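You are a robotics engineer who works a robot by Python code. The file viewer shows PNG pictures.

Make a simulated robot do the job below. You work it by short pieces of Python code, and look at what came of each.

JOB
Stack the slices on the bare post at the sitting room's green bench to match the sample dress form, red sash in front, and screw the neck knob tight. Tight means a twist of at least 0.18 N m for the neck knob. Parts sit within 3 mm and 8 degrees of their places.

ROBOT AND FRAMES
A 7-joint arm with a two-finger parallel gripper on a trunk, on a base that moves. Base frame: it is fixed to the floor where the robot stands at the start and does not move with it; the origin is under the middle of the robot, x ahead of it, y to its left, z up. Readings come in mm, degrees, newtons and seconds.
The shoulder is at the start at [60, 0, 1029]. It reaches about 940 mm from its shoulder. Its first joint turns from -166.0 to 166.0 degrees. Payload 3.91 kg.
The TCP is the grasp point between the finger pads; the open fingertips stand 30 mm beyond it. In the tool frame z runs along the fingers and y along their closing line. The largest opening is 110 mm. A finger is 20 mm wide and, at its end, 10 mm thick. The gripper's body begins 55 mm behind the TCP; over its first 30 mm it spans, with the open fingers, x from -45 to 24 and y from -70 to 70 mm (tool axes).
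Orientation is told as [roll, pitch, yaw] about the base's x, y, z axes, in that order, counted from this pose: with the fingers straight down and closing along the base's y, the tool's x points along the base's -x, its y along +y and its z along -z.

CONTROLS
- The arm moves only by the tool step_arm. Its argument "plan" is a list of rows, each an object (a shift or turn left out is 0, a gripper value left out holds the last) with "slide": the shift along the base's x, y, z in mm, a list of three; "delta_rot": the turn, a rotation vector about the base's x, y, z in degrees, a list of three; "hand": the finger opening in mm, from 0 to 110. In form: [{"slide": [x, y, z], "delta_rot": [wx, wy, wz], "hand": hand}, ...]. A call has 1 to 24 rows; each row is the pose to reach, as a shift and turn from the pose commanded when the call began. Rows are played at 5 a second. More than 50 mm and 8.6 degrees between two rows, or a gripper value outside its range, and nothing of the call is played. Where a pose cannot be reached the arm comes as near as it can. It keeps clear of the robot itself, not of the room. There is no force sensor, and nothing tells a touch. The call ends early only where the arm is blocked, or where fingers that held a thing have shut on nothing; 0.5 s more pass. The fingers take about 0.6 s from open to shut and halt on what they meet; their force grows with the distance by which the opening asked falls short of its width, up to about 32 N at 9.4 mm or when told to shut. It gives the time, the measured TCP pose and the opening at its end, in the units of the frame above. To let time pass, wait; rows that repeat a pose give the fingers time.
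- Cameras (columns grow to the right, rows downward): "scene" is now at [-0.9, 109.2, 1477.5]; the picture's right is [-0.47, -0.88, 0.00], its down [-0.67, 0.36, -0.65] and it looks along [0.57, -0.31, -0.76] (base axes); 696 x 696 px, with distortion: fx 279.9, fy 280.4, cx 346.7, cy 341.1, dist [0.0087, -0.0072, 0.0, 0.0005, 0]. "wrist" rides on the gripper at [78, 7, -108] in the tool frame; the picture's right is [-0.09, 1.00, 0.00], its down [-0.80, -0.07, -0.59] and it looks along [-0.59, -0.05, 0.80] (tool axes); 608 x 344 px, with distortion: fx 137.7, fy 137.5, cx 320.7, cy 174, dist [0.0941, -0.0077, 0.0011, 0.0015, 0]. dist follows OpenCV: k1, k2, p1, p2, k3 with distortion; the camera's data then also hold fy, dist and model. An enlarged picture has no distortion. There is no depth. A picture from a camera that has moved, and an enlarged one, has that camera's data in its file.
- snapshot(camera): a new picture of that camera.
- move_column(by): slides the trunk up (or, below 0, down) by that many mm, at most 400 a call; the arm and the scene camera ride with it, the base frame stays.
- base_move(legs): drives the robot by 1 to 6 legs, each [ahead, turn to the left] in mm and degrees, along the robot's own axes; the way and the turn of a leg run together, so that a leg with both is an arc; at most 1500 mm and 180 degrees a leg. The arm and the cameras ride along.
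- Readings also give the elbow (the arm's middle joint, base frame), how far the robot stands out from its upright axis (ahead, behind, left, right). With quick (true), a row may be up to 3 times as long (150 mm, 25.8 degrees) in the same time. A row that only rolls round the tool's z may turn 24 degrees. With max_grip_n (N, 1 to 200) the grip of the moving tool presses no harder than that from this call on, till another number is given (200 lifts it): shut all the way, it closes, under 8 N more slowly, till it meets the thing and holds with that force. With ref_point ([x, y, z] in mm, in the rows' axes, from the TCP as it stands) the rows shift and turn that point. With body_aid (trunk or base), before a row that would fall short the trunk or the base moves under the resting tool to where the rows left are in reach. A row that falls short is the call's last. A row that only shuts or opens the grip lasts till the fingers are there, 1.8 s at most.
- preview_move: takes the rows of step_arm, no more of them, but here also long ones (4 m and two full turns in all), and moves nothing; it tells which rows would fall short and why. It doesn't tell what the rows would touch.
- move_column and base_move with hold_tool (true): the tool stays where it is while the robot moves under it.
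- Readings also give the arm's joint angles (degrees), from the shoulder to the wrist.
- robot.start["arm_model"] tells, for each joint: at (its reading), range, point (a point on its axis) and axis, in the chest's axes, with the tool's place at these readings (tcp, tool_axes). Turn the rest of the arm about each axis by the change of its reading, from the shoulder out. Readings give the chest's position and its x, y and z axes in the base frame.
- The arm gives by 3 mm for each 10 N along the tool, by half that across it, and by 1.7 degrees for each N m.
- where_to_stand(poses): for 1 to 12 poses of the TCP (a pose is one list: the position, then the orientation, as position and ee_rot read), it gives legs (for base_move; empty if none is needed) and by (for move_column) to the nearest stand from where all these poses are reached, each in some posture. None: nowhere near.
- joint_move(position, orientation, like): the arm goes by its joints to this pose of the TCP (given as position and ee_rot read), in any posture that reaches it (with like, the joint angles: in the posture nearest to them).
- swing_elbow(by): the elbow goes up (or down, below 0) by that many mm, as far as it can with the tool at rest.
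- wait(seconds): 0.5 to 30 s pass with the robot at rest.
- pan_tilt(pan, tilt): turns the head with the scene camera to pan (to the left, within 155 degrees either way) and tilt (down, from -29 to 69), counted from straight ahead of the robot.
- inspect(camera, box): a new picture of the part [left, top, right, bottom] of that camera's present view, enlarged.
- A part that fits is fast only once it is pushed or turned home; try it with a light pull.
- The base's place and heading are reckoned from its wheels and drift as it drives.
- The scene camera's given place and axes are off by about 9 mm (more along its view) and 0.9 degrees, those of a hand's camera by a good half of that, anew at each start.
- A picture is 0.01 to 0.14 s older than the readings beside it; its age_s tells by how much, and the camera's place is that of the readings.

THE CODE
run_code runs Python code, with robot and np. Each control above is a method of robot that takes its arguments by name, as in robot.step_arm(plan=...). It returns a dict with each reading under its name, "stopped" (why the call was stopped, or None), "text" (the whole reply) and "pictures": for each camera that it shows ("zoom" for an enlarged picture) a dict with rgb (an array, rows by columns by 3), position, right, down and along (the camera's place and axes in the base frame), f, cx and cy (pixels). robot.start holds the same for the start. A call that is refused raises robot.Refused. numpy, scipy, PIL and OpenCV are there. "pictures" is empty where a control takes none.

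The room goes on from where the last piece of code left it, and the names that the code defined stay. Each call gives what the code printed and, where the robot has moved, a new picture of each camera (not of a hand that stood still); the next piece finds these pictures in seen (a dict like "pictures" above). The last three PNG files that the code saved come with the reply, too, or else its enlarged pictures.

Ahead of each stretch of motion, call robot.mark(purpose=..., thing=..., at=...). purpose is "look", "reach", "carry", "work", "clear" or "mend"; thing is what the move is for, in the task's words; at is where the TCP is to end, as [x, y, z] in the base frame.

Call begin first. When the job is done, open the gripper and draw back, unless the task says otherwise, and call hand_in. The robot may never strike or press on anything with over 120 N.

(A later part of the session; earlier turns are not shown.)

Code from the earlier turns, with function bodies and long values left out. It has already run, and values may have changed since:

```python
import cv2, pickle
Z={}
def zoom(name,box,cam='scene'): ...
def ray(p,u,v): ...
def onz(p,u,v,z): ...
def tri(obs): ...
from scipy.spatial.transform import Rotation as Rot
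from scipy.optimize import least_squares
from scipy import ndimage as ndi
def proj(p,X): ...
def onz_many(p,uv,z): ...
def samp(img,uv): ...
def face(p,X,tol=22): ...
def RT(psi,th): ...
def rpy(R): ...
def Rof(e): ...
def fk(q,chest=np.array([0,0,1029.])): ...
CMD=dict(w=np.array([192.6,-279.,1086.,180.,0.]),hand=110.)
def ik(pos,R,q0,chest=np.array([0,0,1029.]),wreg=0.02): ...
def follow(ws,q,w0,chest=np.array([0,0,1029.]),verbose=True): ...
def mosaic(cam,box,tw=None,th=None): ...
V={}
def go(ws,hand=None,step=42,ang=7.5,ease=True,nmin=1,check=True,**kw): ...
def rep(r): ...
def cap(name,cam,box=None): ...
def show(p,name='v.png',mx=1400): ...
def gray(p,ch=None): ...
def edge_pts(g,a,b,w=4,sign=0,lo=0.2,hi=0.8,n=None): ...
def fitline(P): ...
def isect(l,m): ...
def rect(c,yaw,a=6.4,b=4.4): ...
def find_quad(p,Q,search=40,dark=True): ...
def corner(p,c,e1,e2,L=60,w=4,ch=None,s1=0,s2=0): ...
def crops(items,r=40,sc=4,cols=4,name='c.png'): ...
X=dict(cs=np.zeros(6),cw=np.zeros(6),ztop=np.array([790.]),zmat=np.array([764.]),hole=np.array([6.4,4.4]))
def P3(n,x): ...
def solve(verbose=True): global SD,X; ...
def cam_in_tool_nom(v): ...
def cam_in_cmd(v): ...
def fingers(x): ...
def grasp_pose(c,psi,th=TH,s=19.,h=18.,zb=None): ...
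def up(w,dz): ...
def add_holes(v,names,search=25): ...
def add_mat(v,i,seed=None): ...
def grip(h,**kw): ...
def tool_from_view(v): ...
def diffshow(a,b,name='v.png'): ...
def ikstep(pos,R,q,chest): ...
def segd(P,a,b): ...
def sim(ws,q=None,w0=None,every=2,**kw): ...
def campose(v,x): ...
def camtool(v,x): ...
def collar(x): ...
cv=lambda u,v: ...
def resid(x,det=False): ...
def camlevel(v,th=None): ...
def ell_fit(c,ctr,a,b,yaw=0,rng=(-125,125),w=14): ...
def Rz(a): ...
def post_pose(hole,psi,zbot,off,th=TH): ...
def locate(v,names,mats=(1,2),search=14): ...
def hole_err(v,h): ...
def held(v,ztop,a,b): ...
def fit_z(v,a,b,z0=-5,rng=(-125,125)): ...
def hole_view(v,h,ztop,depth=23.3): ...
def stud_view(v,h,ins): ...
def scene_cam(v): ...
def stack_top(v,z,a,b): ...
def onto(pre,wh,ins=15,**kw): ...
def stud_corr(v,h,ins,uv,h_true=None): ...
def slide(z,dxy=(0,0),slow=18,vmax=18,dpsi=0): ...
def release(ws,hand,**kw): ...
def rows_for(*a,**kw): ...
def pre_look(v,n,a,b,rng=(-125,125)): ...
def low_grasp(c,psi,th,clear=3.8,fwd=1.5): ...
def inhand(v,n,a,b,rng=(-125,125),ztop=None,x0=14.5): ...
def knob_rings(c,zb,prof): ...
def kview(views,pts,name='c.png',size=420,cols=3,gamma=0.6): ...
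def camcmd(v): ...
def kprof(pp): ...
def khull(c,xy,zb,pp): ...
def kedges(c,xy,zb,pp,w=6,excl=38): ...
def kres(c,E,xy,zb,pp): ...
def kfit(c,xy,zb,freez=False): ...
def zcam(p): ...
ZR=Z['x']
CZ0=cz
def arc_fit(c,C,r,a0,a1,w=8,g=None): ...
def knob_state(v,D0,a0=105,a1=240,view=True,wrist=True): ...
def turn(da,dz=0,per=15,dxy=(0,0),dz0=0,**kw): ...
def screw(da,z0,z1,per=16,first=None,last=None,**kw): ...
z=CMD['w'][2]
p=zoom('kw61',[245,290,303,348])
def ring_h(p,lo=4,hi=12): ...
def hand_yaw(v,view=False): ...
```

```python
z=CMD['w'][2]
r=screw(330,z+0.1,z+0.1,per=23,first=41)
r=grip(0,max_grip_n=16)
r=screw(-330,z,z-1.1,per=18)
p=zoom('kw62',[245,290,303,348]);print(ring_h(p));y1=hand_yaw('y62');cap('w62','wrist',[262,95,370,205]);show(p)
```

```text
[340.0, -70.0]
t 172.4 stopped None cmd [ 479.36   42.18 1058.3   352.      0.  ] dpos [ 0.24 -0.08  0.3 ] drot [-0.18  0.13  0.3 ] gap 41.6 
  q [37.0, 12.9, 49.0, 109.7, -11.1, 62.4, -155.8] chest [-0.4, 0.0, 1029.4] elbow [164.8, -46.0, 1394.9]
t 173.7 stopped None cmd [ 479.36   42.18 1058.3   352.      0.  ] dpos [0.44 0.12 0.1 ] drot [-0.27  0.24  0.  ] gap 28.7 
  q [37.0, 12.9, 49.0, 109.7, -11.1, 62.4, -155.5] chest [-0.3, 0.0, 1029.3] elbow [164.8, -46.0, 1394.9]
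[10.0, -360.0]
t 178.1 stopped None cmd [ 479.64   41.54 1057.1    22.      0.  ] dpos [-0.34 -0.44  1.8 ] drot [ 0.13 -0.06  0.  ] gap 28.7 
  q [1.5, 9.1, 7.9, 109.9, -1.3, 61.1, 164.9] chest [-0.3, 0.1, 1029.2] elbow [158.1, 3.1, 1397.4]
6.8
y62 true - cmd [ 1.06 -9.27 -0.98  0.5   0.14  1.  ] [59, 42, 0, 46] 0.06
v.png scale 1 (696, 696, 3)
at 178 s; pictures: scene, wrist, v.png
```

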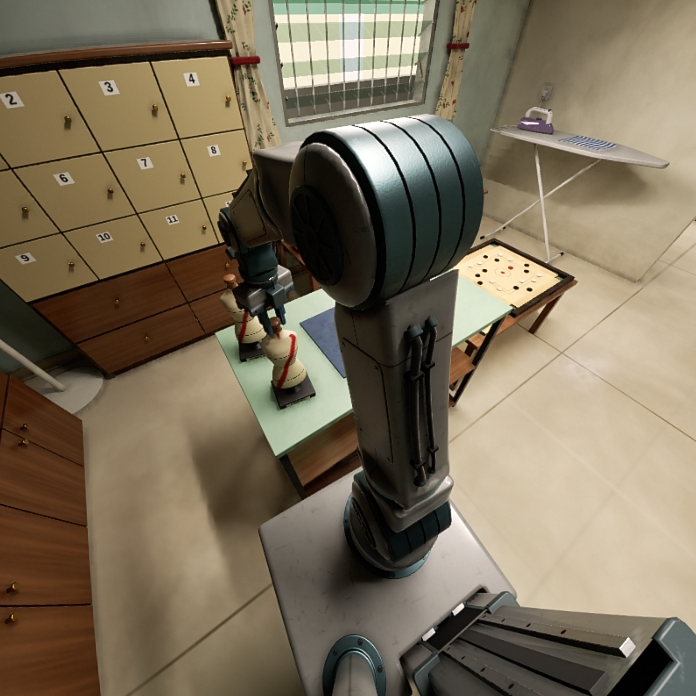

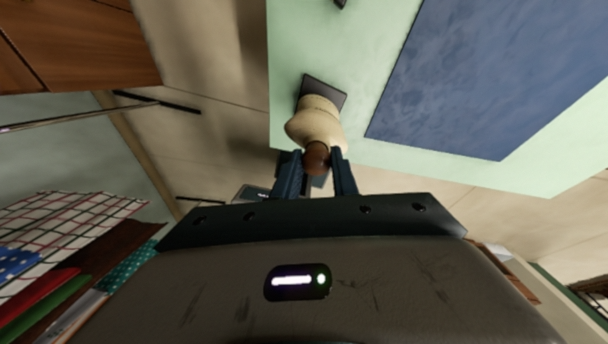

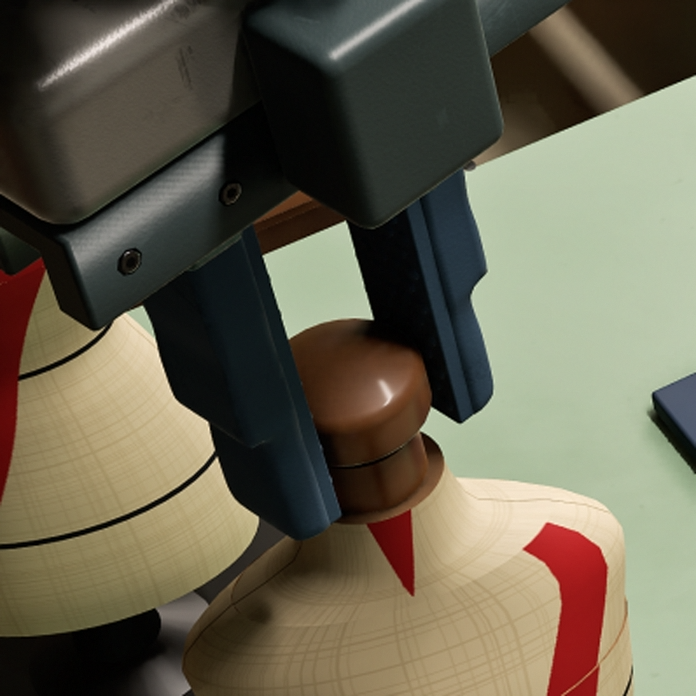

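```python
z=CMD['w'][2]
r=screw(330,z+0.3,z+0.3,per=23,first=41)
r=grip(0,max_grip_n=12)
r=screw(-330,z+0.2,z-0.6,per=15)
p=zoom('kw63',[245,290,303,348]);print(ring_h(p));y2=hand_yaw('y63');print('twist est',(y2-y1)/1.7);cap('w63','wrist',[262,95,370,205]);show(p)
```

```text
[340.0, -70.0]
t 182.7 stopped None cmd [ 479.36   42.18 1057.4   352.      0.  ] dpos [ 0.34 -0.18  0.5 ] drot [0.01 0.1  0.1 ] gap 41.5 
  q [37.1, 13.0, 49.0, 109.8, -11.1, 62.1, -155.6] chest [-0.3, 0.0, 1029.6] elbow [166.8, -44.5, 1394.4]
t 184.2 stopped None cmd [ 479.36   42.18 1057.4   352.      0.  ] dpos [ 0.44 -0.08  0.3 ] drot [0.01 0.1  0.1 ] gap 28.5 
  q [37.0, 13.1, 49.0, 109.8, -11.2, 62.1, -155.5] chest [-0.4, 0.0, 1029.6] elbow [166.1, -43.0, 1392.9]
[10.0, -360.0]
t 189.2 stopped None cmd [ 479.64   41.54 1056.5    22.      0.  ] dpos [0.36 0.66 0.3 ] drot [0.15 0.17 0.3 ] gap 28.7 
  q [1.7, 9.2, 8.1, 109.8, -1.3, 61.2, 164.6] chest [-0.3, 0.1, 1029.3] elbow [157.4, 2.6, 1399.8]
6.55
y63 true - cmd [ -26.97  -20.59 -124.73   -9.42   -0.4     1.59] [59, 35, 0, 34] 0.37
twist est 0.3423784530678306
v.png scale 1 (696, 696, 3)
at 189 s; pictures: scene, wrist, v.png
```

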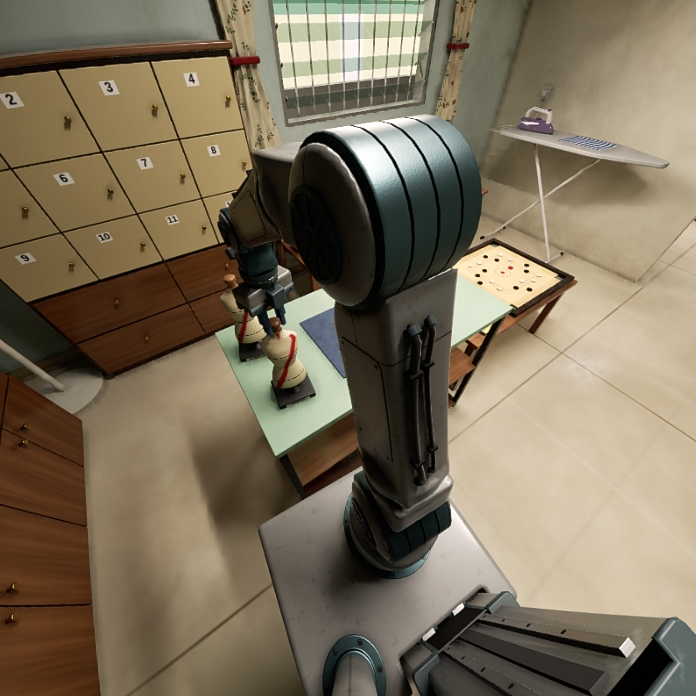

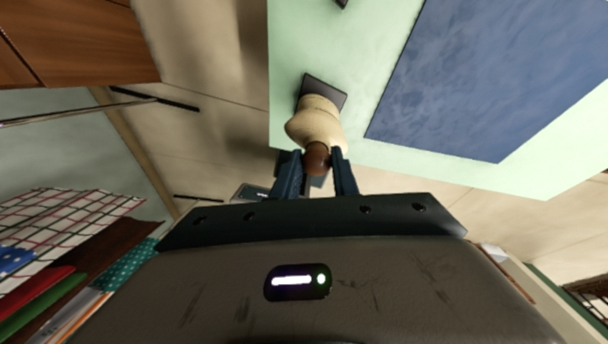

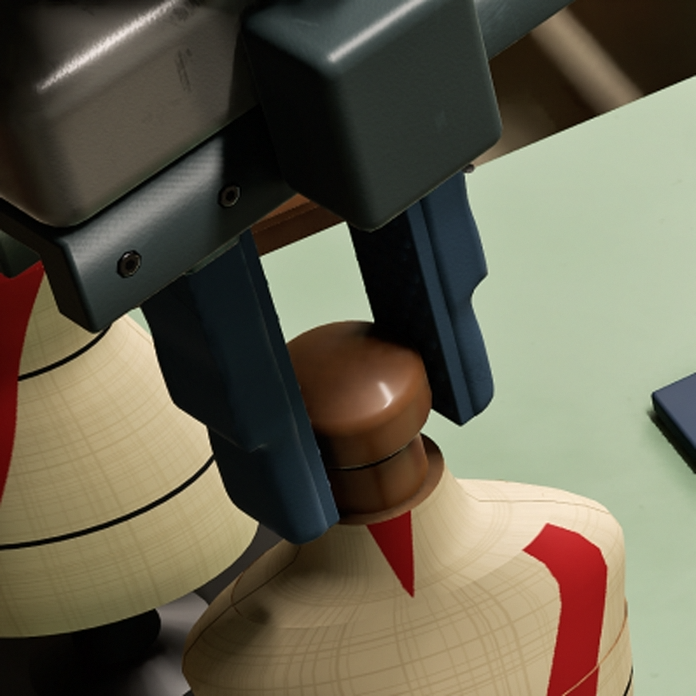

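```python
def hand_yaw(v,x0=(1,-9.3,-1,.5,.14,1.3)):
    if v not in V: cap(v,'wrist',[350,0,608,185])
    c0=camcmd(v);w=V[v]['cmd'];g=gray(V[v],1);M=[P3('m%d'%i,X) for i in range(4)]
    def cam(x):
        R=Rot.from_rotvec(x[3:],degrees=True).as_matrix();return dict(c0,position=w[:3]+R@(c0['position']-w[:3])+x[:3],right=R@c0['right'],down=R@c0['down'],along=R@c0['along'])
    x=np.array(x0,float);H,W=g.shape
    for ww in [24,8,4]:
        E=[]
        for i in range(4):
            U=proj(cam(x),M[i]+np.linspace(0.02,0.98,60)[:,None]*(M[(i+1)%4]-M[i]));m=proj(cam(x),np.mean(M,0))[0]
            e=[edge_pts(g,a,b,w=ww,n=1,lo=.5,hi=.5,sign=np.sign(np.array([(b-a)[1],-(b-a)[0]])@(a-m)))[0] for a,b in zip(U[:-1],U[1:]) if 40<a[0]<W-70 and 90<a[1]<H-25]
            E.append(np.array(e).reshape(-1,2))
        def f(x):
            U=np.c_[proj(cam(x),M),np.ones(4)];o=[]
            for i in range(4):
                l=np.cross(U[i],U[(i+1)%4]);o.append((E[i]@l[:2]+l[2])/np.hypot(*l[:2]))
            return np.r_[np.concatenate(o),(x[:3]-x0[:3])/3]
        s=least_squares(f,x,loss='soft_l1',f_scale=0.5);x=s.x
    print(v,'true - cmd',x,[len(e) for e in E],round(float(np.median(np.abs(s.fun))),2));return x[5]
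ys=[hand_yaw(v) for v in ['y61','y62','y63']];print('twist',(ys[2]-np.mean(ys[:2]))/1.7)
show(np.hstack([cv2.resize(V[v]['rgb'][0:500,130:520],None,fx=1.6,fy=1.6) for v in ['w62','w63']]))
cap('s63','scene',[210,265,326,415]);diffshow('s45','s63','s.png')
```

```text
y61 true - cmd [ 0.7  -9.23 -1.45  0.29  0.35  0.99] [59, 43, 0, 46] 0.06
y62 true - cmd [ 0.83 -9.21 -1.53  0.45  0.12  1.02] [59, 43, 0, 46] 0.06
y63 true - cmd [ 3.3  -9.26  3.67  0.88  0.45  1.65] [59, 43, 3, 47] 0.1
twist 0.38122255692080986
v.png scale 1 (800, 1248, 3)
s.png scale 1 (897, 1388, 3)
at 189 s; pictures: v.png, s.png
```

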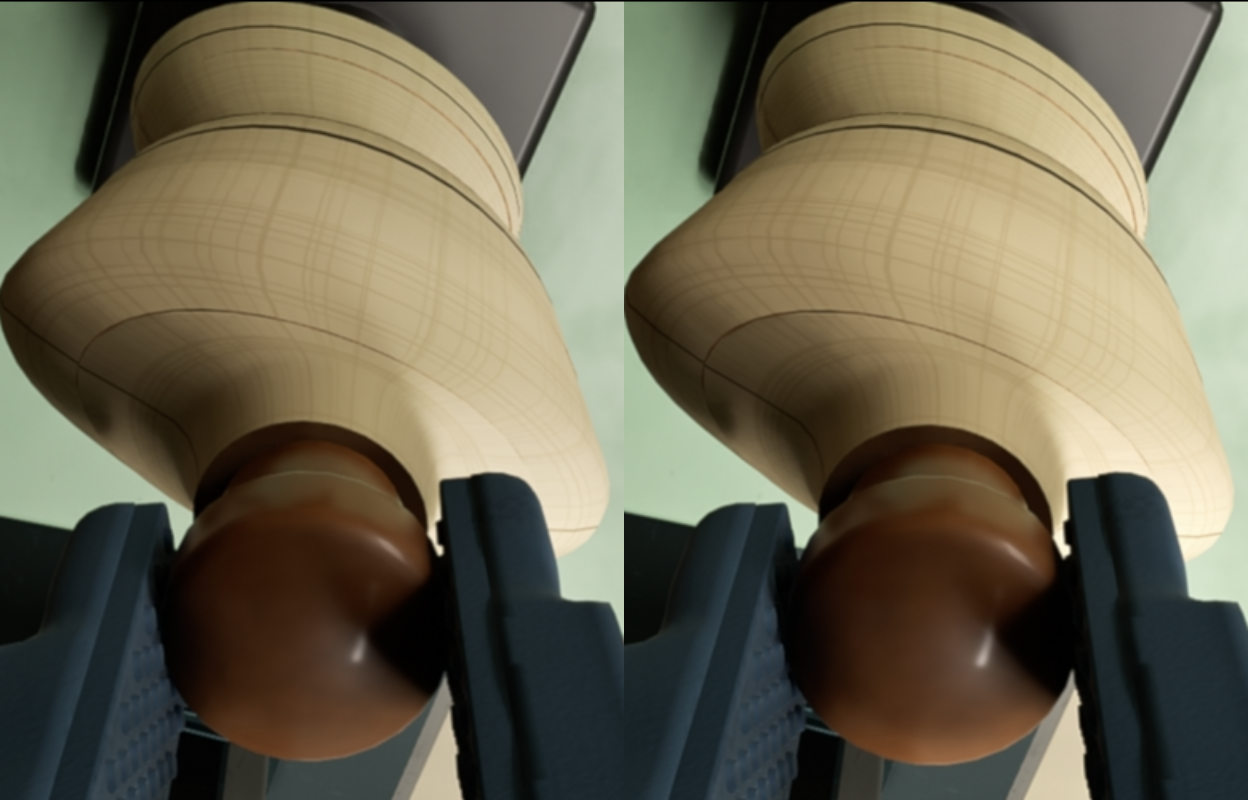

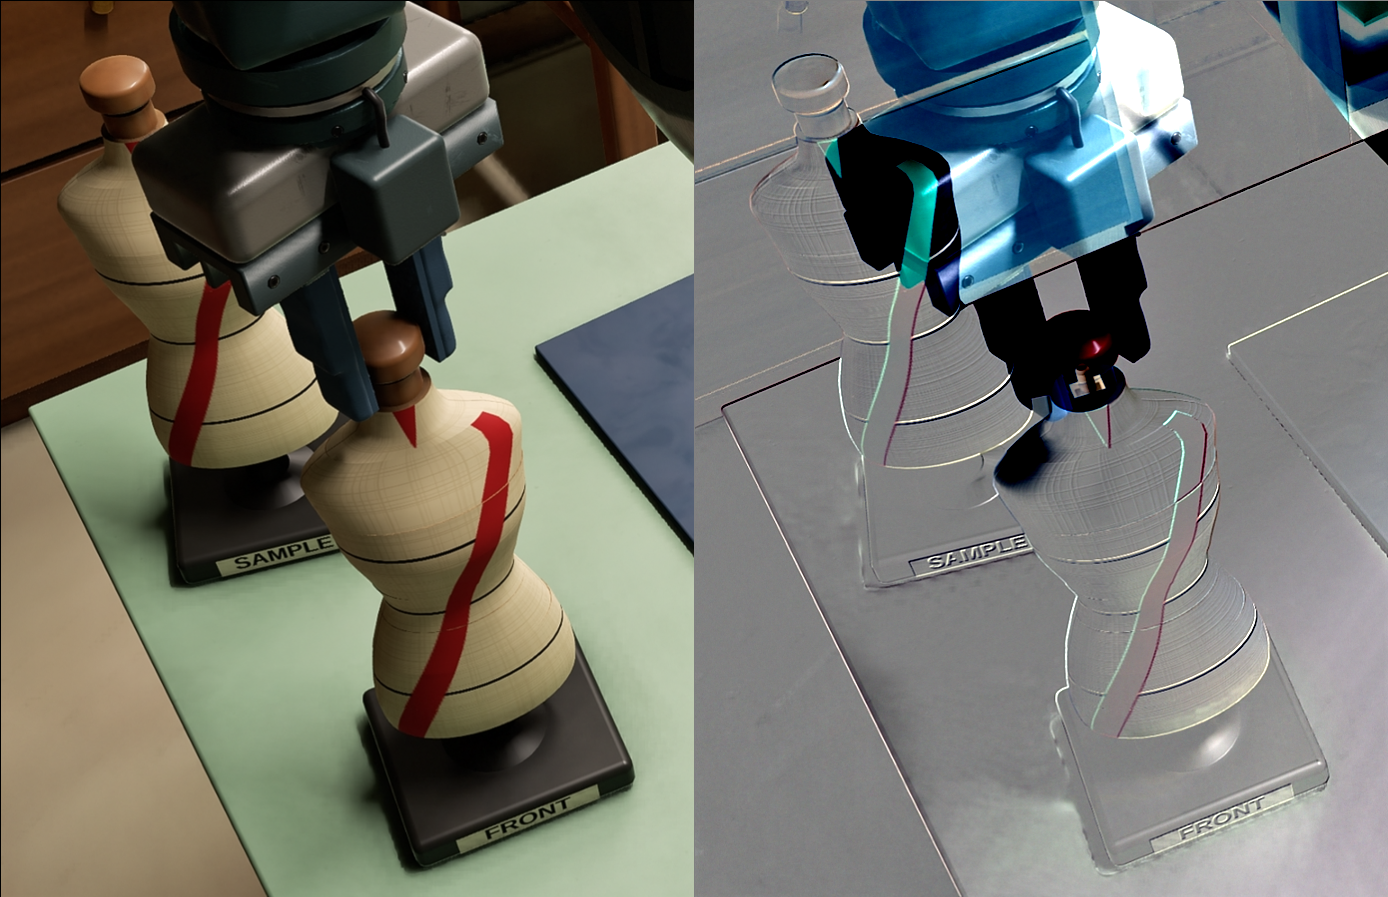

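```python
def hand_yaw(v,x0=(1,-9.3,-1,.5,.14,1.3)):
    if v not in V: cap(v,'wrist',[350,0,608,185])
    c0=camcmd(v);w=V[v]['cmd'];g=gray(V[v],1);M=[P3('m%d'%i,X) for i in range(4)]
    def cam(x):
        R=Rot.from_rotvec(x[3:],degrees=True).as_matrix();return dict(c0,position=w[:3]+R@(c0['position']-w[:3])+x[:3],right=R@c0['right'],down=R@c0['down'],along=R@c0['along'])
    x=np.array(x0,float);H,W=g.shape
    for ww in [24,8,4]:
        E=[]
        for i in range(4):
            U=proj(cam(x),M[i]+np.linspace(0.02,0.98,60)[:,None]*(M[(i+1)%4]-M[i]));m=proj(cam(x),np.mean(M,0))[0]
            e=[edge_pts(g,a,b,w=ww,n=1,lo=.5,hi=.5,sign=np.sign(np.array([(b-a)[1],-(b-a)[0]])@(a-m)))[0] for a,b in zip(U[:-1],U[1:]) if i!=2 and 40<a[0]<W-70 and 90<a[1]<H-25]
            E.append(np.array(e).reshape(-1,2))
        def f(x):
            U=np.c_[proj(cam(x),M),np.ones(4)];o=[]
            for i in range(4):
                l=np.cross(U[i],U[(i+1)%4]);o.append((E[i]@l[:2]+l[2])/np.hypot(*l[:2]))
            return np.r_[np.concatenate(o),(x[:3]-x0[:3])/3]
        s=least_squares(f,x,loss='soft_l1',f_scale=0.5);x=s.x
    print(v,'true - cmd',x,[len(e) for e in E],round(float(np.median(np.abs(s.fun))),2));return x[5]
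ys=[hand_yaw(v) for v in ['y61','y62','y63']];print('twist',(ys[2]-np.mean(ys[:2]))/1.7)
```

```text
y61 true - cmd [ 0.7  -9.23 -1.45  0.29  0.35  0.99] [59, 43, 0, 46] 0.06
y62 true - cmd [ 0.83 -9.21 -1.53  0.45  0.12  1.02] [59, 43, 0, 46] 0.06
y63 true - cmd [ 1.18 -9.05 -1.53  0.47  0.32  1.76] [59, 43, 0, 46] 0.06
twist 0.4460752006617825
at 189 s; pictures: none, as the robot has not moved
```

```python
robot.mark(purpose='clear',thing='neck knob',at=CMD['w'][:3].tolist())
r=grip(50)
y3=hand_yaw('y64');print('spring-back',ys[2]-y3,'->',(ys[2]-y3)/1.7,'N m')
pa=zoom('ka',[245,290,303,348]);pb=zoom('kb',[202,255,260,313])
def seat(p,c0,arc):
    c=zcam(p);im=cv2.GaussianBlur(p['rgb'].astype(np.float32),(0,0),0.7);g=im.mean(2);C=np.r_[c0,1015.8]
    for w in [10,4,3]:
        E=[]
        for a0,a1 in arc:
            t=np.radians(np.linspace(a0,a1,10));U=proj(c,C+np.c_[13.05*np.cos(t),13.9*np.sin(t),0*t]);m=proj(c,C)[0]
            E+=[edge_pts(g,a,b,w=w,n=1,lo=.5,hi=.5,sign=np.sign(np.array([(b-a)[1],-(b-a)[0]])@(a-m)))[0] for a,b in zip(U[:-1],U[1:])]
        W=onz_many(c,np.array(E),1015.8)
        C[:2]=least_squares(lambda x:(np.hypot((W[:,0]-x[0])/13.05,(W[:,1]-x[1])/13.9)-1)*13,C[:2],loss='soft_l1',f_scale=.2).x
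    a=np.radians(np.linspace(172,200,12));hs=np.arange(13,21,0.05)
    v=np.array([samp(g,proj(c,C+np.c_[14.3*np.cos(a),14.3*np.sin(a),0*a+h])).mean() for h in hs])
    h=hs[np.gradient(ndi.gaussian_filter1d(v,3)).argmax()];print('axis',C,'cap underside above neck',round(h,2));return c,C
ca,Ca=seat(pa,X['tip'][:2],[(140,155),(200,240)])
cb0=onz(campose('s0',X),163,243,1015.8)[:2];cb,Cb=seat(pb,cb0,[(125,150),(205,240)])
crops([('built',pa,proj(ca,Ca+[0,0,12])),('sample',pb,proj(cb,Cb+[0,0,12]))],r=120,sc=3,cols=2)
```

```text
t 189.8 stopped None cmd [ 479.64   41.54 1056.5    22.      0.  ] dpos [0.46 0.66 0.2 ] drot [0.15 0.17 0.3 ] gap 49.5 
  q [1.7, 9.2, 8.1, 109.8, -1.3, 61.1, 164.7] chest [-0.4, 0.1, 1029.3] elbow [157.4, 2.6, 1399.8]
y64 true - cmd [ 1.18 -9.27 -1.35  0.55  0.32  0.17] [59, 40, 0, 45] 0.06
spring-back 1.591486341552977 -> 0.9361684362076336 N m
axis [ 481.08   40.3  1015.8 ] cap underside above neck 16.6
axis [ 697.7    91.31 1015.8 ] cap underside above neck 15.15
at 190 s; pictures: scene, wrist, c.png
```

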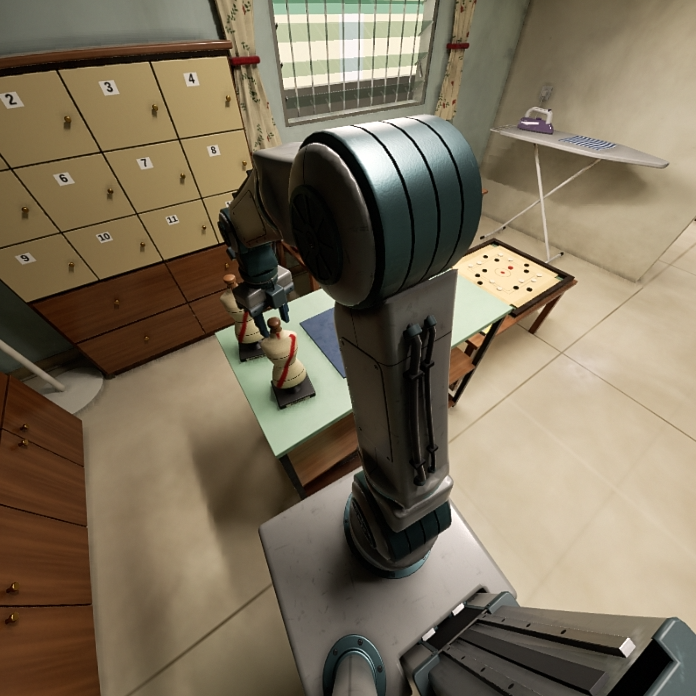

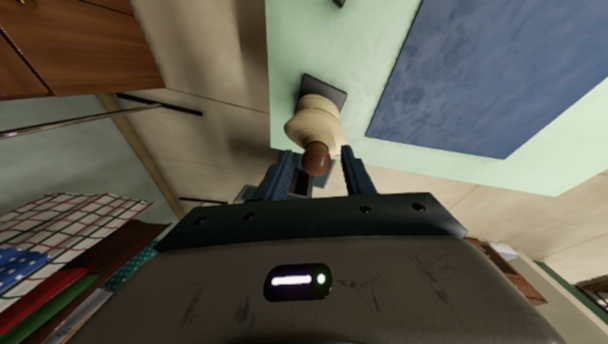

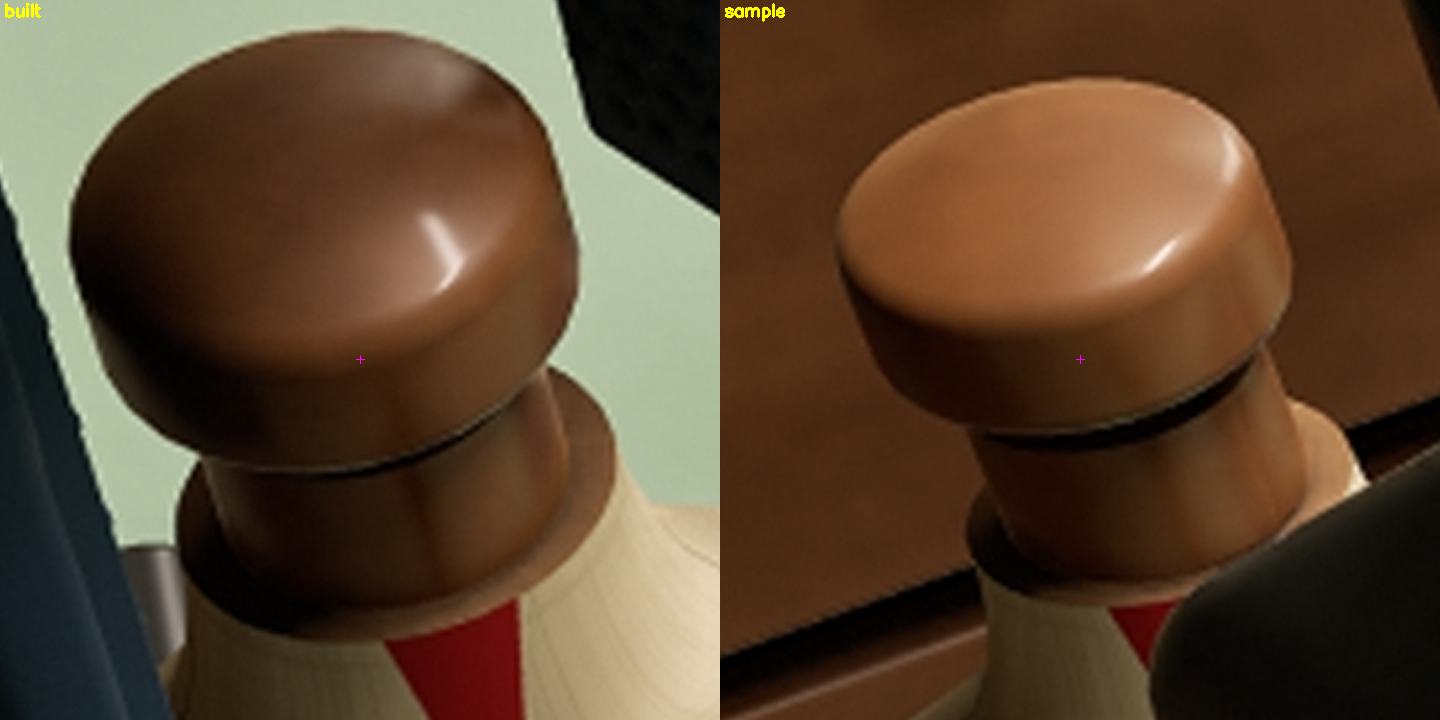

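```python
cs_=campose('s0',X)
cS=zcam(Z['samp'])
def rectify(c,C,span=24,s=14):
    """view resampled on the vertical plane through the axis, facing the camera"""
    d=C[:2]-c['position'][:2];d/=np.linalg.norm(d);rt=np.array([d[1],-d[0],0])
    u,v=np.meshgrid(np.arange(-span,span,1/s),np.arange(48,-20,-1/s))
    U=proj(c,(C+u[...,None]*rt+v[...,None]*np.array([0,0,1.])).reshape(-1,3)).reshape(*u.shape,2).astype(np.float32)
    im=cv2.remap(c['rgb'],U[...,0],U[...,1],cv2.INTER_CUBIC);im=np.ascontiguousarray((255*(im/255.)**0.6).astype(np.uint8))
    for h in range(-20,48,2):
        y=int((48-h)*s);cv2.line(im,(span*s-4,y),(span*s+4,y),(0,255,255),1)
        if h%4==0: cv2.putText(im,str(h),(span*s+6,y+4),0,0.4,(0,255,255),1)
    print('cam height',c['position'][2]-C[2],'range',np.linalg.norm(C[:2]-c['position'][:2]));return im
show(np.hstack([rectify(ca,Ca),rectify(cS,Cb)]),'v.png')
a_=Z['kw62']['rgb'];b_=Z['kw63']['rgb'];c_=pa['rgb']
df=lambda a,b:np.clip(128+3*(a.astype(int)-b),0,255).astype(np.uint8)
show(np.hstack([df(b_,a_),df(c_,b_)]),'s.png')
for v in ['y61','y62','y63','y64']: print(v,V[v]['position'],np.degrees(np.arctan2(V[v]['right'][1],V[v]['right'][0])))
```

```text
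cam height 463.2089323083194 range 477.8376967912275
cam height 463.2089323083194 range 690.252703613581
v.png scale 1 (952, 1344, 3)
s.png scale 1 (696, 1392, 3)
y61 [ 554.    63.3 1166.9] -72.98025705202822
y62 [ 554.2   62.7 1165.8] -73.0093289244255
y63 [ 554.    63.5 1163.4] -72.84250906301303
y64 [ 554.1   63.4 1163.3] -72.88421221205422
at 190 s; pictures: v.png, s.png
```

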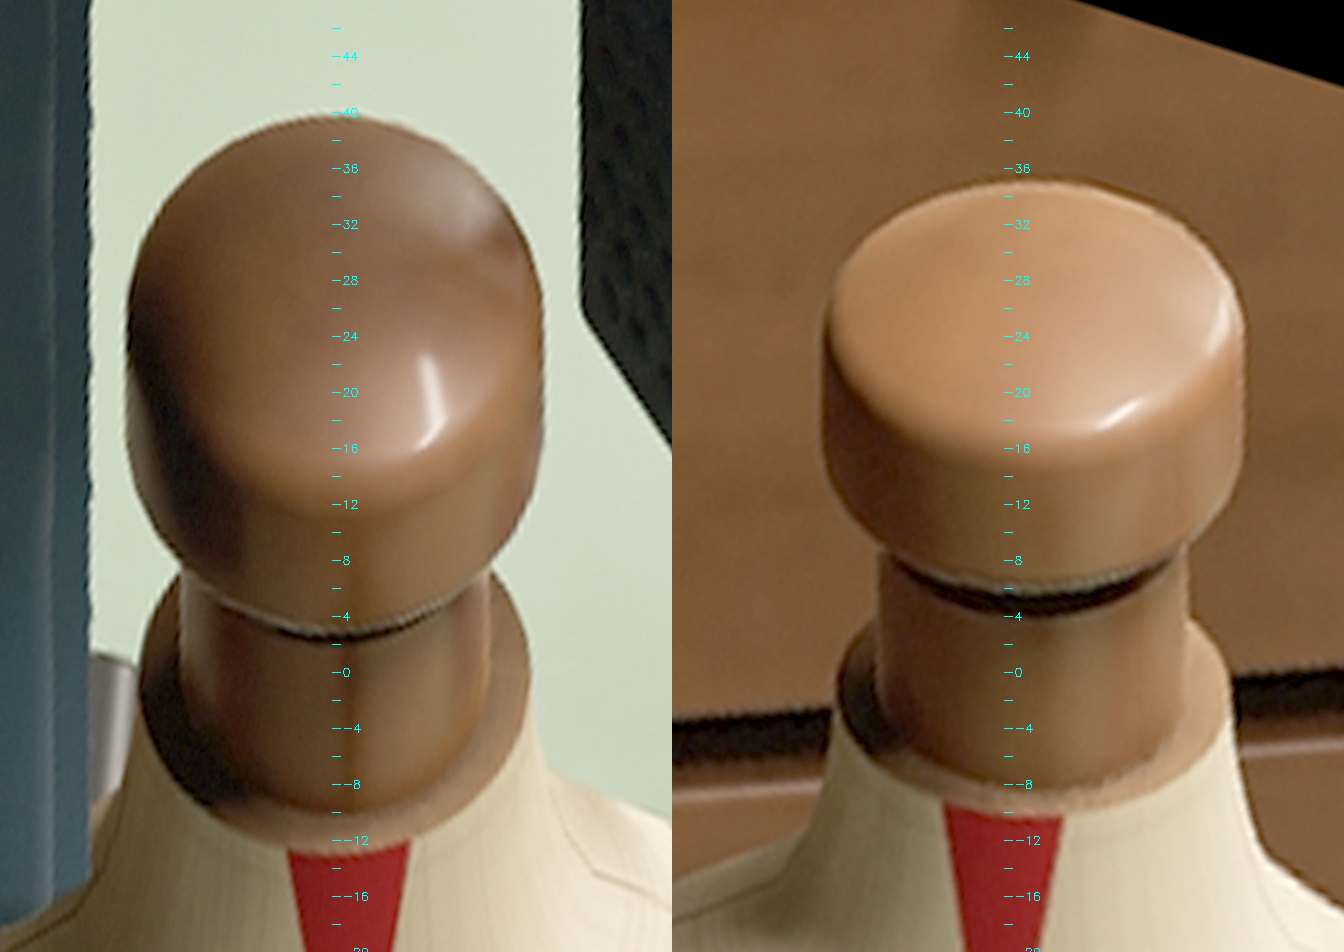

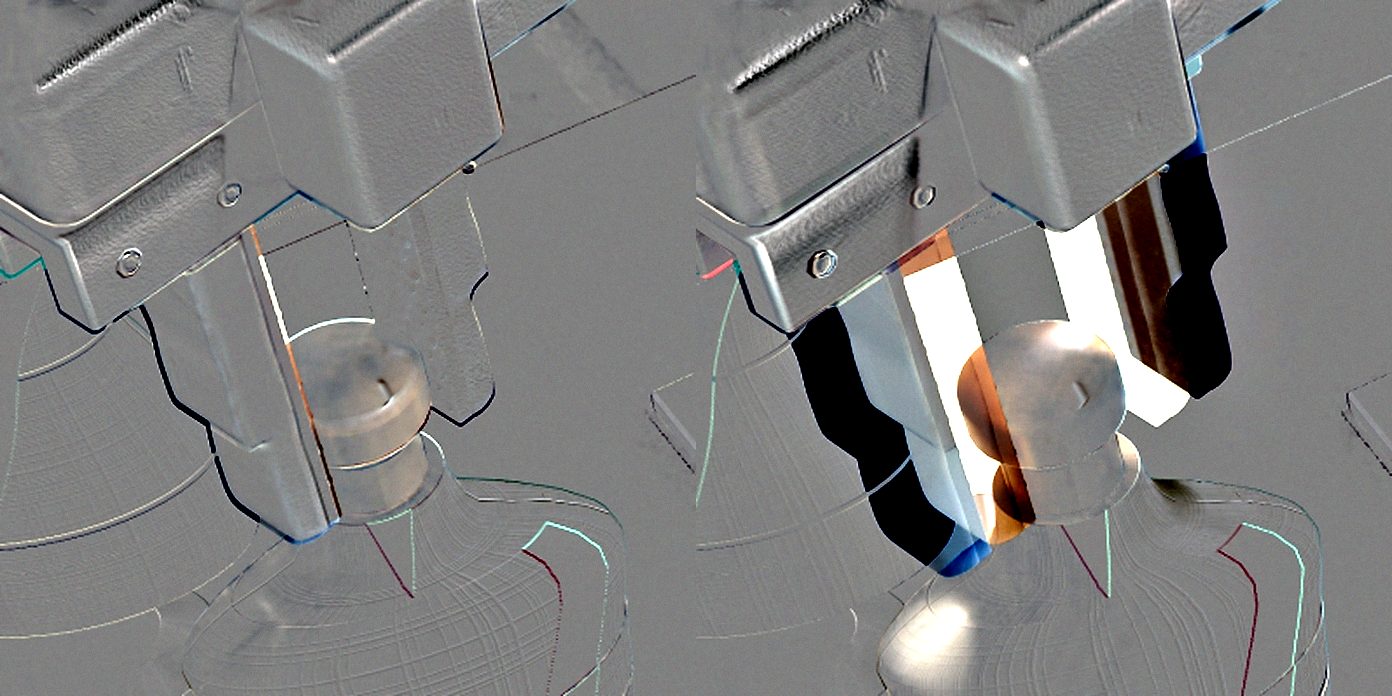

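```python
robot.mark(purpose='work',thing='neck knob',at=CMD['w'][:3].tolist())
z=CMD['w'][2]
r=screw(50,z,z,per=20)
r=grip(0,max_grip_n=18)
r=screw(-50,z,z-0.1,per=8.4)
p=zoom('kw65',[245,290,303,348]);print(ring_h(p));y5=hand_yaw('y65',x0=(1,-9.3,-1,.5,.3,1.9));print('lag',y5-1.0,'twist',(y5-1.0)/1.7);show(p)
```

```text
[60.0, -350.0]
t 191.0 stopped None cmd [ 480.68   41.04 1056.5    72.      0.  ] dpos [ 0.22  0.46 -1.3 ] drot [-0.1   0.03  0.2 ] gap 49.5 
  q [5.3, 9.5, 12.1, 109.7, -2.4, 61.2, 115.7] chest [-0.4, 0.0, 1029.3] elbow [157.9, -1.6, 1394.1]
t 192.5 stopped None cmd [ 480.68   41.04 1056.5    72.      0.  ] dpos [ 0.02  0.16 -0.8 ] drot [-0.19  0.06  0.2 ] gap 28.3 
  q [5.2, 9.5, 12.1, 109.7, -2.4, 61.3, 115.6] chest [-0.4, 0.0, 1029.3] elbow [157.9, -1.6, 1394.1]
[10.0, -360.0]
t 194.2 stopped None cmd [ 479.64   41.54 1056.4    22.      0.  ] dpos [ 0.76  0.46 -0.9 ] drot [-0.09 -0.04  0.2 ] gap 28.3 
  q [0.1, 9.2, 6.5, 109.8, -1.3, 61.0, 164.7] chest [-0.4, 0.1, 1029.3] elbow [156.2, 5.4, 1400.0]
6.5
y65 true - cmd [ 1.59 -8.77 -1.59  0.25  0.14  0.64] [59, 42, 0, 46] 0.07
lag -0.36378607276750663 twist -0.21399180751029803
v.png scale 1 (696, 696, 3)
at 194 s; pictures: scene, wrist, v.png
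```

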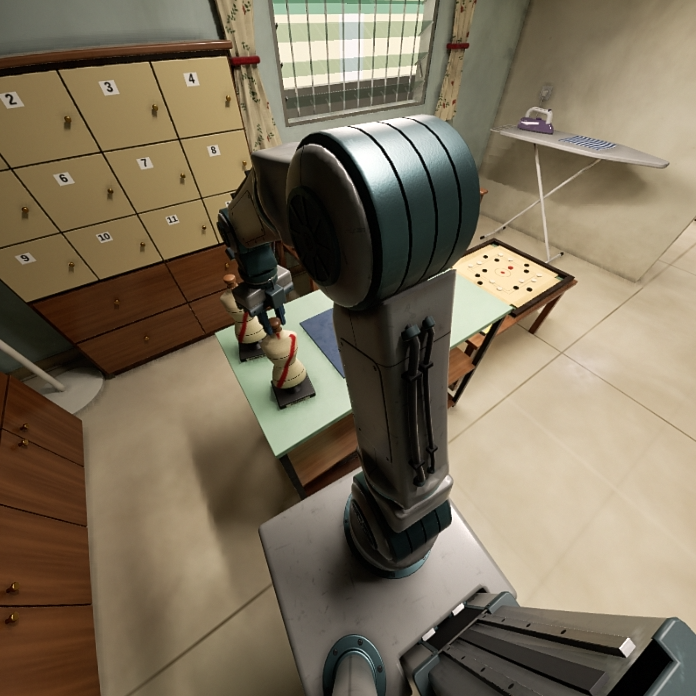

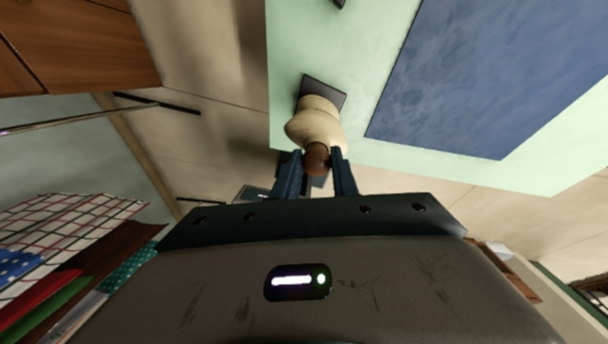

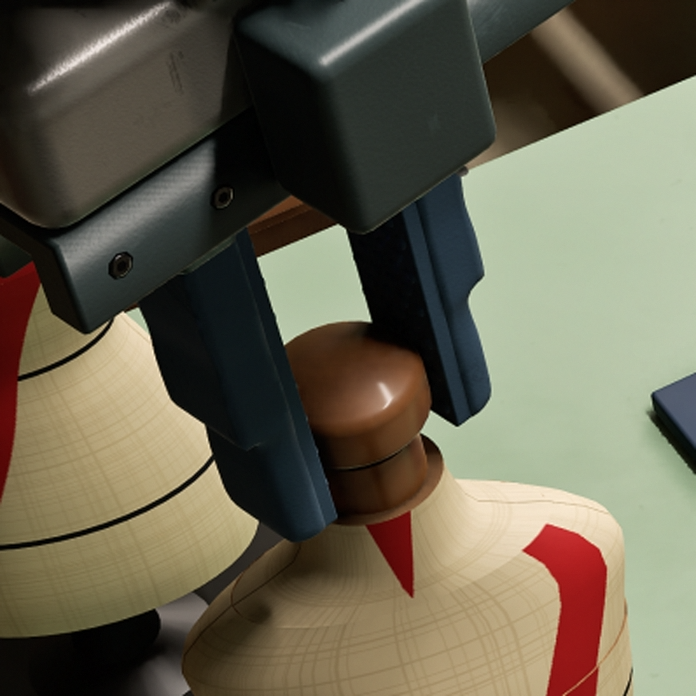

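```python
cap('w65','wrist',[262,95,370,205])
print({v:V[v]['age_s'] for v in ['y61','y62','y63','y64','y65']})
def top_w(v,n=121):
    c=camlevel(v);g=cv2.GaussianBlur(V[v]['rgb'].astype(np.float32),(0,0),0.7)
    gg=(g[...,0]-g[...,2])/(g[...,0]+g[...,2]+20)
    col=gg[440:490,315:345].mean(1);yb=440+np.gradient(ndi.gaussian_filter1d(col,1)).argmin()
    u,w=np.meshgrid(np.linspace(-15,15,n),np.linspace(15,-15,n));rr=np.hypot(u,w)
    P=np.stack([w-0.5,-u+0.3,-42.5+29.5-3.2*(rr/14)**2],-1).reshape(-1,3)
    U=proj(c,P).reshape(n,n,2);U[...,1]+=yb-468
    return np.stack([samp(g[...,i],U) for i in range(3)],-1),rr,yb
names=['w58','w60','w61','w62','w63','w65'];T=[top_w(v) for v in names];print([t[2] for t in T]);rr=T[0][1]
L=np.array([np.log(t[0][...,0]+8) for t in T]);mask=rr<12.5
L=np.array([cv2.GaussianBlur(l,(0,0),1.5) for l in L])
ref=L.mean(0);Rs=[]
for l in L:
    A=np.c_[ref[mask],ref[mask]**2,np.ones(mask.sum())];co=np.linalg.lstsq(A,l[mask],rcond=None)[0];Rs.append((l-co[0]*ref-co[1]*ref**2-co[2])*mask)
row1=np.hstack([(255*(t[0]/255)**0.55).astype(np.uint8) for t in T]);row2=np.hstack([np.dstack([np.clip(128+r_*2500,0,255).astype(np.uint8)]*3) for r_ in Rs])
show(cv2.resize(np.vstack([row1,row2]),None,fx=2,fy=2,interpolation=cv2.INTER_CUBIC),mx=1500)
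S_=[Z['kw%d'%i]['rgb'][305:475,280:450].astype(np.float32) for i in [58,60,61,62,63,65]]
out=[]
for a,b in zip(S_[:-1],S_[1:]):
    M=np.eye(2,3,dtype=np.float32);mk=np.zeros((170,170),np.uint8);mk[55:168,55:155]=1
    _,M=cv2.findTransformECC(a.mean(2),b.mean(2),M,cv2.MOTION_TRANSLATION,(3,100,1e-6),mk,3)
    bw=cv2.warpAffine(b,M,(170,170),flags=cv2.INTER_LINEAR|cv2.WARP_INVERSE_MAP);d=cv2.GaussianBlur(np.log(bw[...,0]+8)-np.log(a[...,0]+8),(0,0),1.5);d-=np.median(d[40:120,50:130]);out.append(np.clip(128+2000*d,0,255).astype(np.uint8))
show(cv2.resize(np.dstack([np.hstack(out)]*3),None,fx=1.7,fy=1.7),'s.png',1500)
```

```text
{'y61': 0.114, 'y62': 0.113, 'y63': 0.133, 'y64': 0.102, 'y65': 0.133}
[np.int64(470), np.int64(472), np.int64(473), np.int64(474), np.int64(477), np.int64(480)]
v.png scale 1 (484, 1452, 3)
s.png scale 1 (289, 1445, 3)
at 194 s; pictures: v.png, s.png
```

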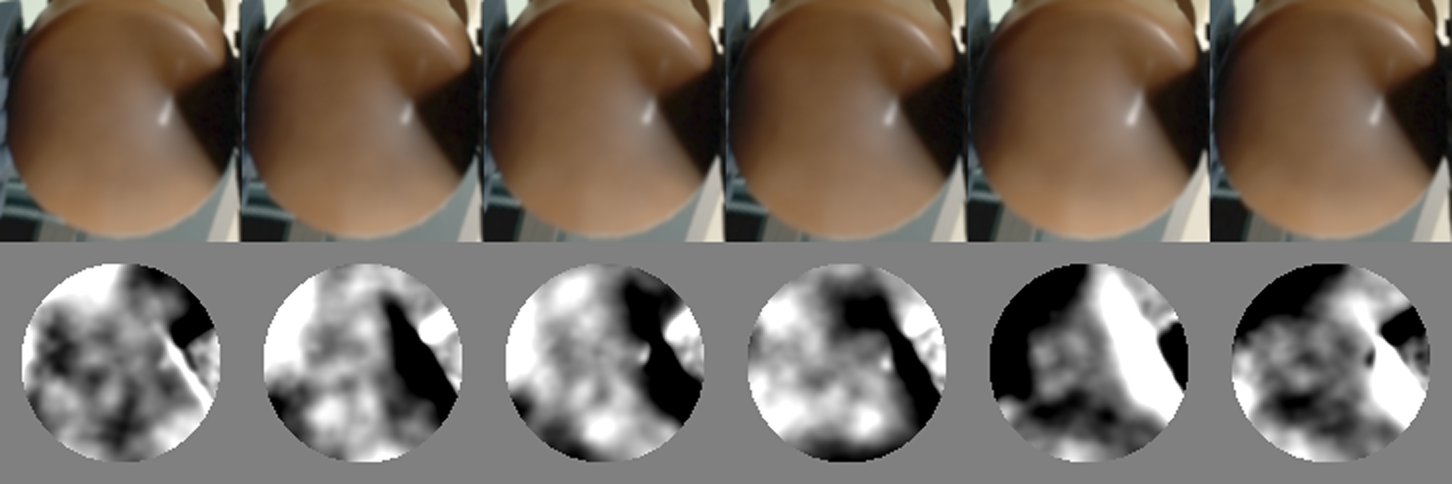

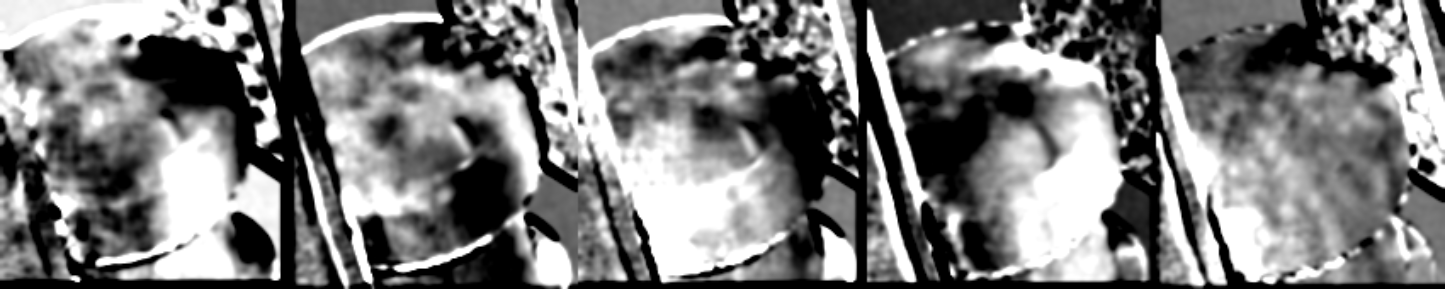

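```python
w0=CMD['w']
robot.mark(purpose='clear',thing='neck knob',at=[430,-50,1160])
r=grip(60)
r=go([up(w0,45),[430,-50,1160,40,0]])
cap('s66','scene',[205,245,480,465]);diffshow('s0','s66','s.png')
show(zoom('fin',[205,268,345,412]),'v.png')
print(ring_h(zoom('kw66',[245,290,303,348])))
```

```text
t 194.7 stopped None cmd [ 479.64   41.54 1056.4    22.      0.  ] dpos [ 0.86  0.46 -0.9 ] drot [-0.09 -0.04  0.2 ] gap 60.7 
  q [0.1, 9.2, 6.5, 109.8, -1.3, 61.0, 164.7] chest [-0.4, 0.1, 1029.3] elbow [156.2, 5.4, 1400.0]
t 196.4 stopped None cmd [ 430.  -50. 1160.   40.    0.] dpos [-0.1 -0.8  0.6] drot [ 0.   0.  -0.1] gap 60.7 
  q [7.7, -2.0, -0.1, 105.5, 0.0, 76.6, 132.4] chest [-0.3, 0.0, 1029.3] elbow [84.5, -4.1, 1409.9]
s.png scale 0.5164034021871203 (1316, 3292, 3)
v.png scale 1 (696, 696, 3)
6.45
at 196 s; pictures: scene, wrist, s.png, v.png
```

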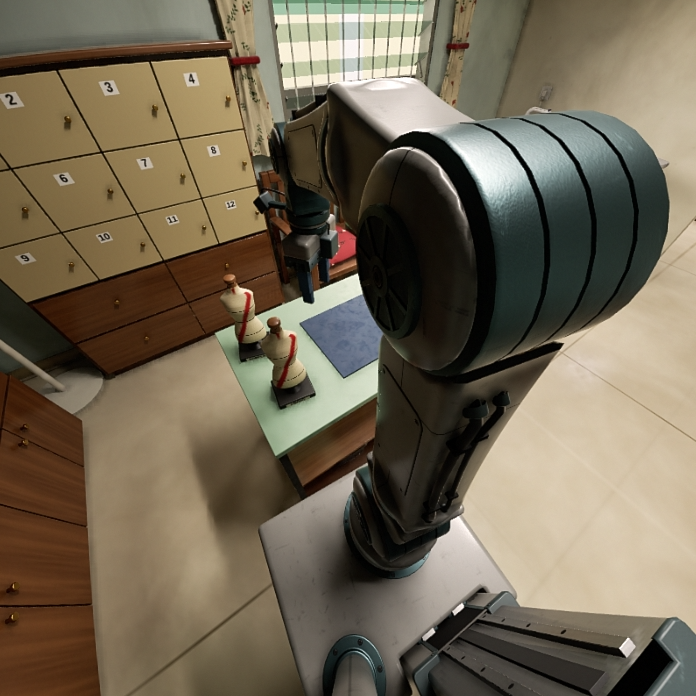

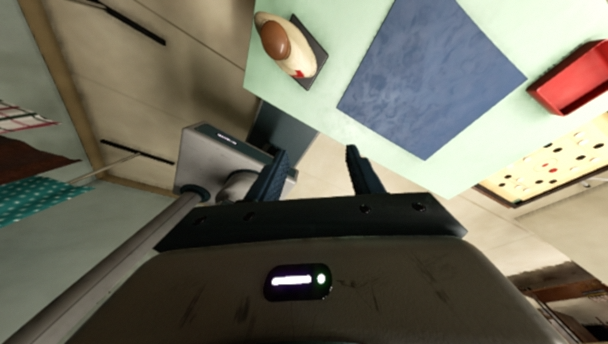

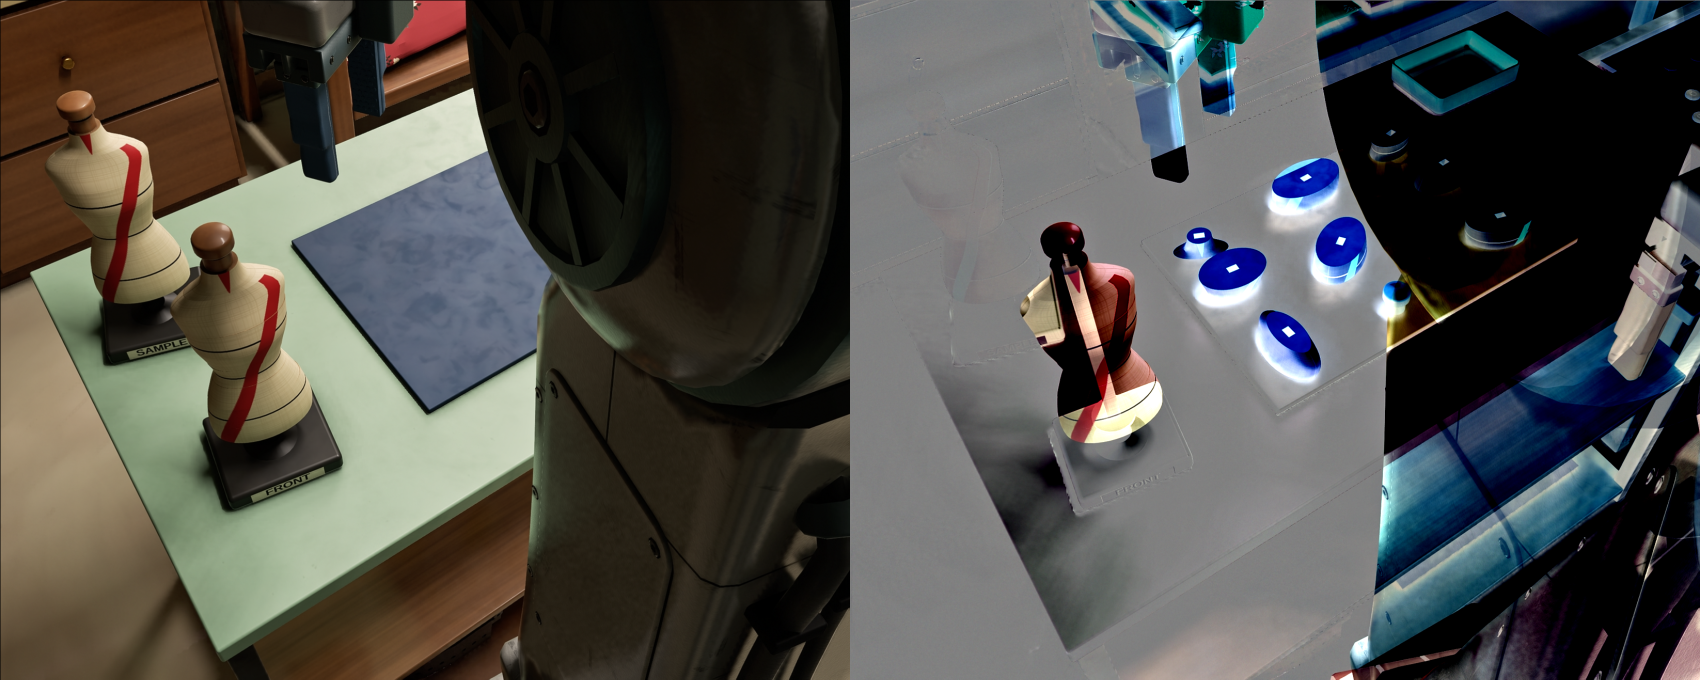

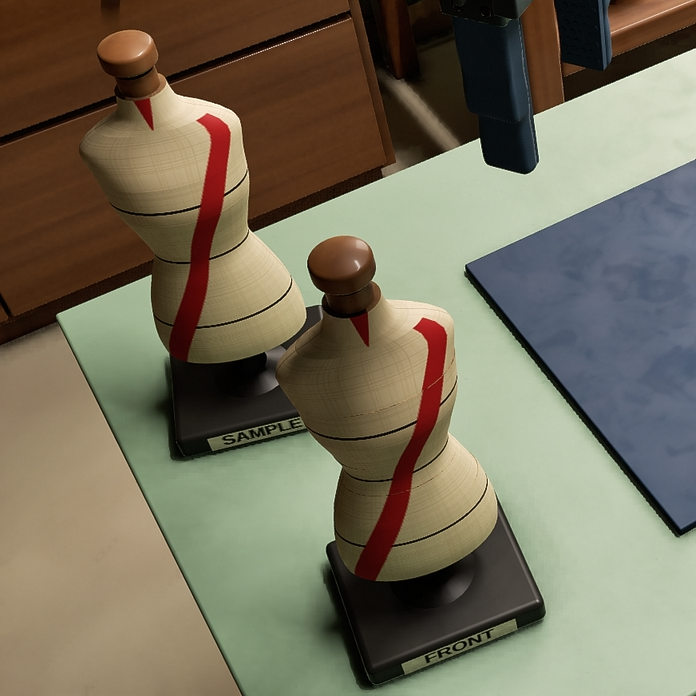

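Request:
hand_in()

```text
Handed in.
```

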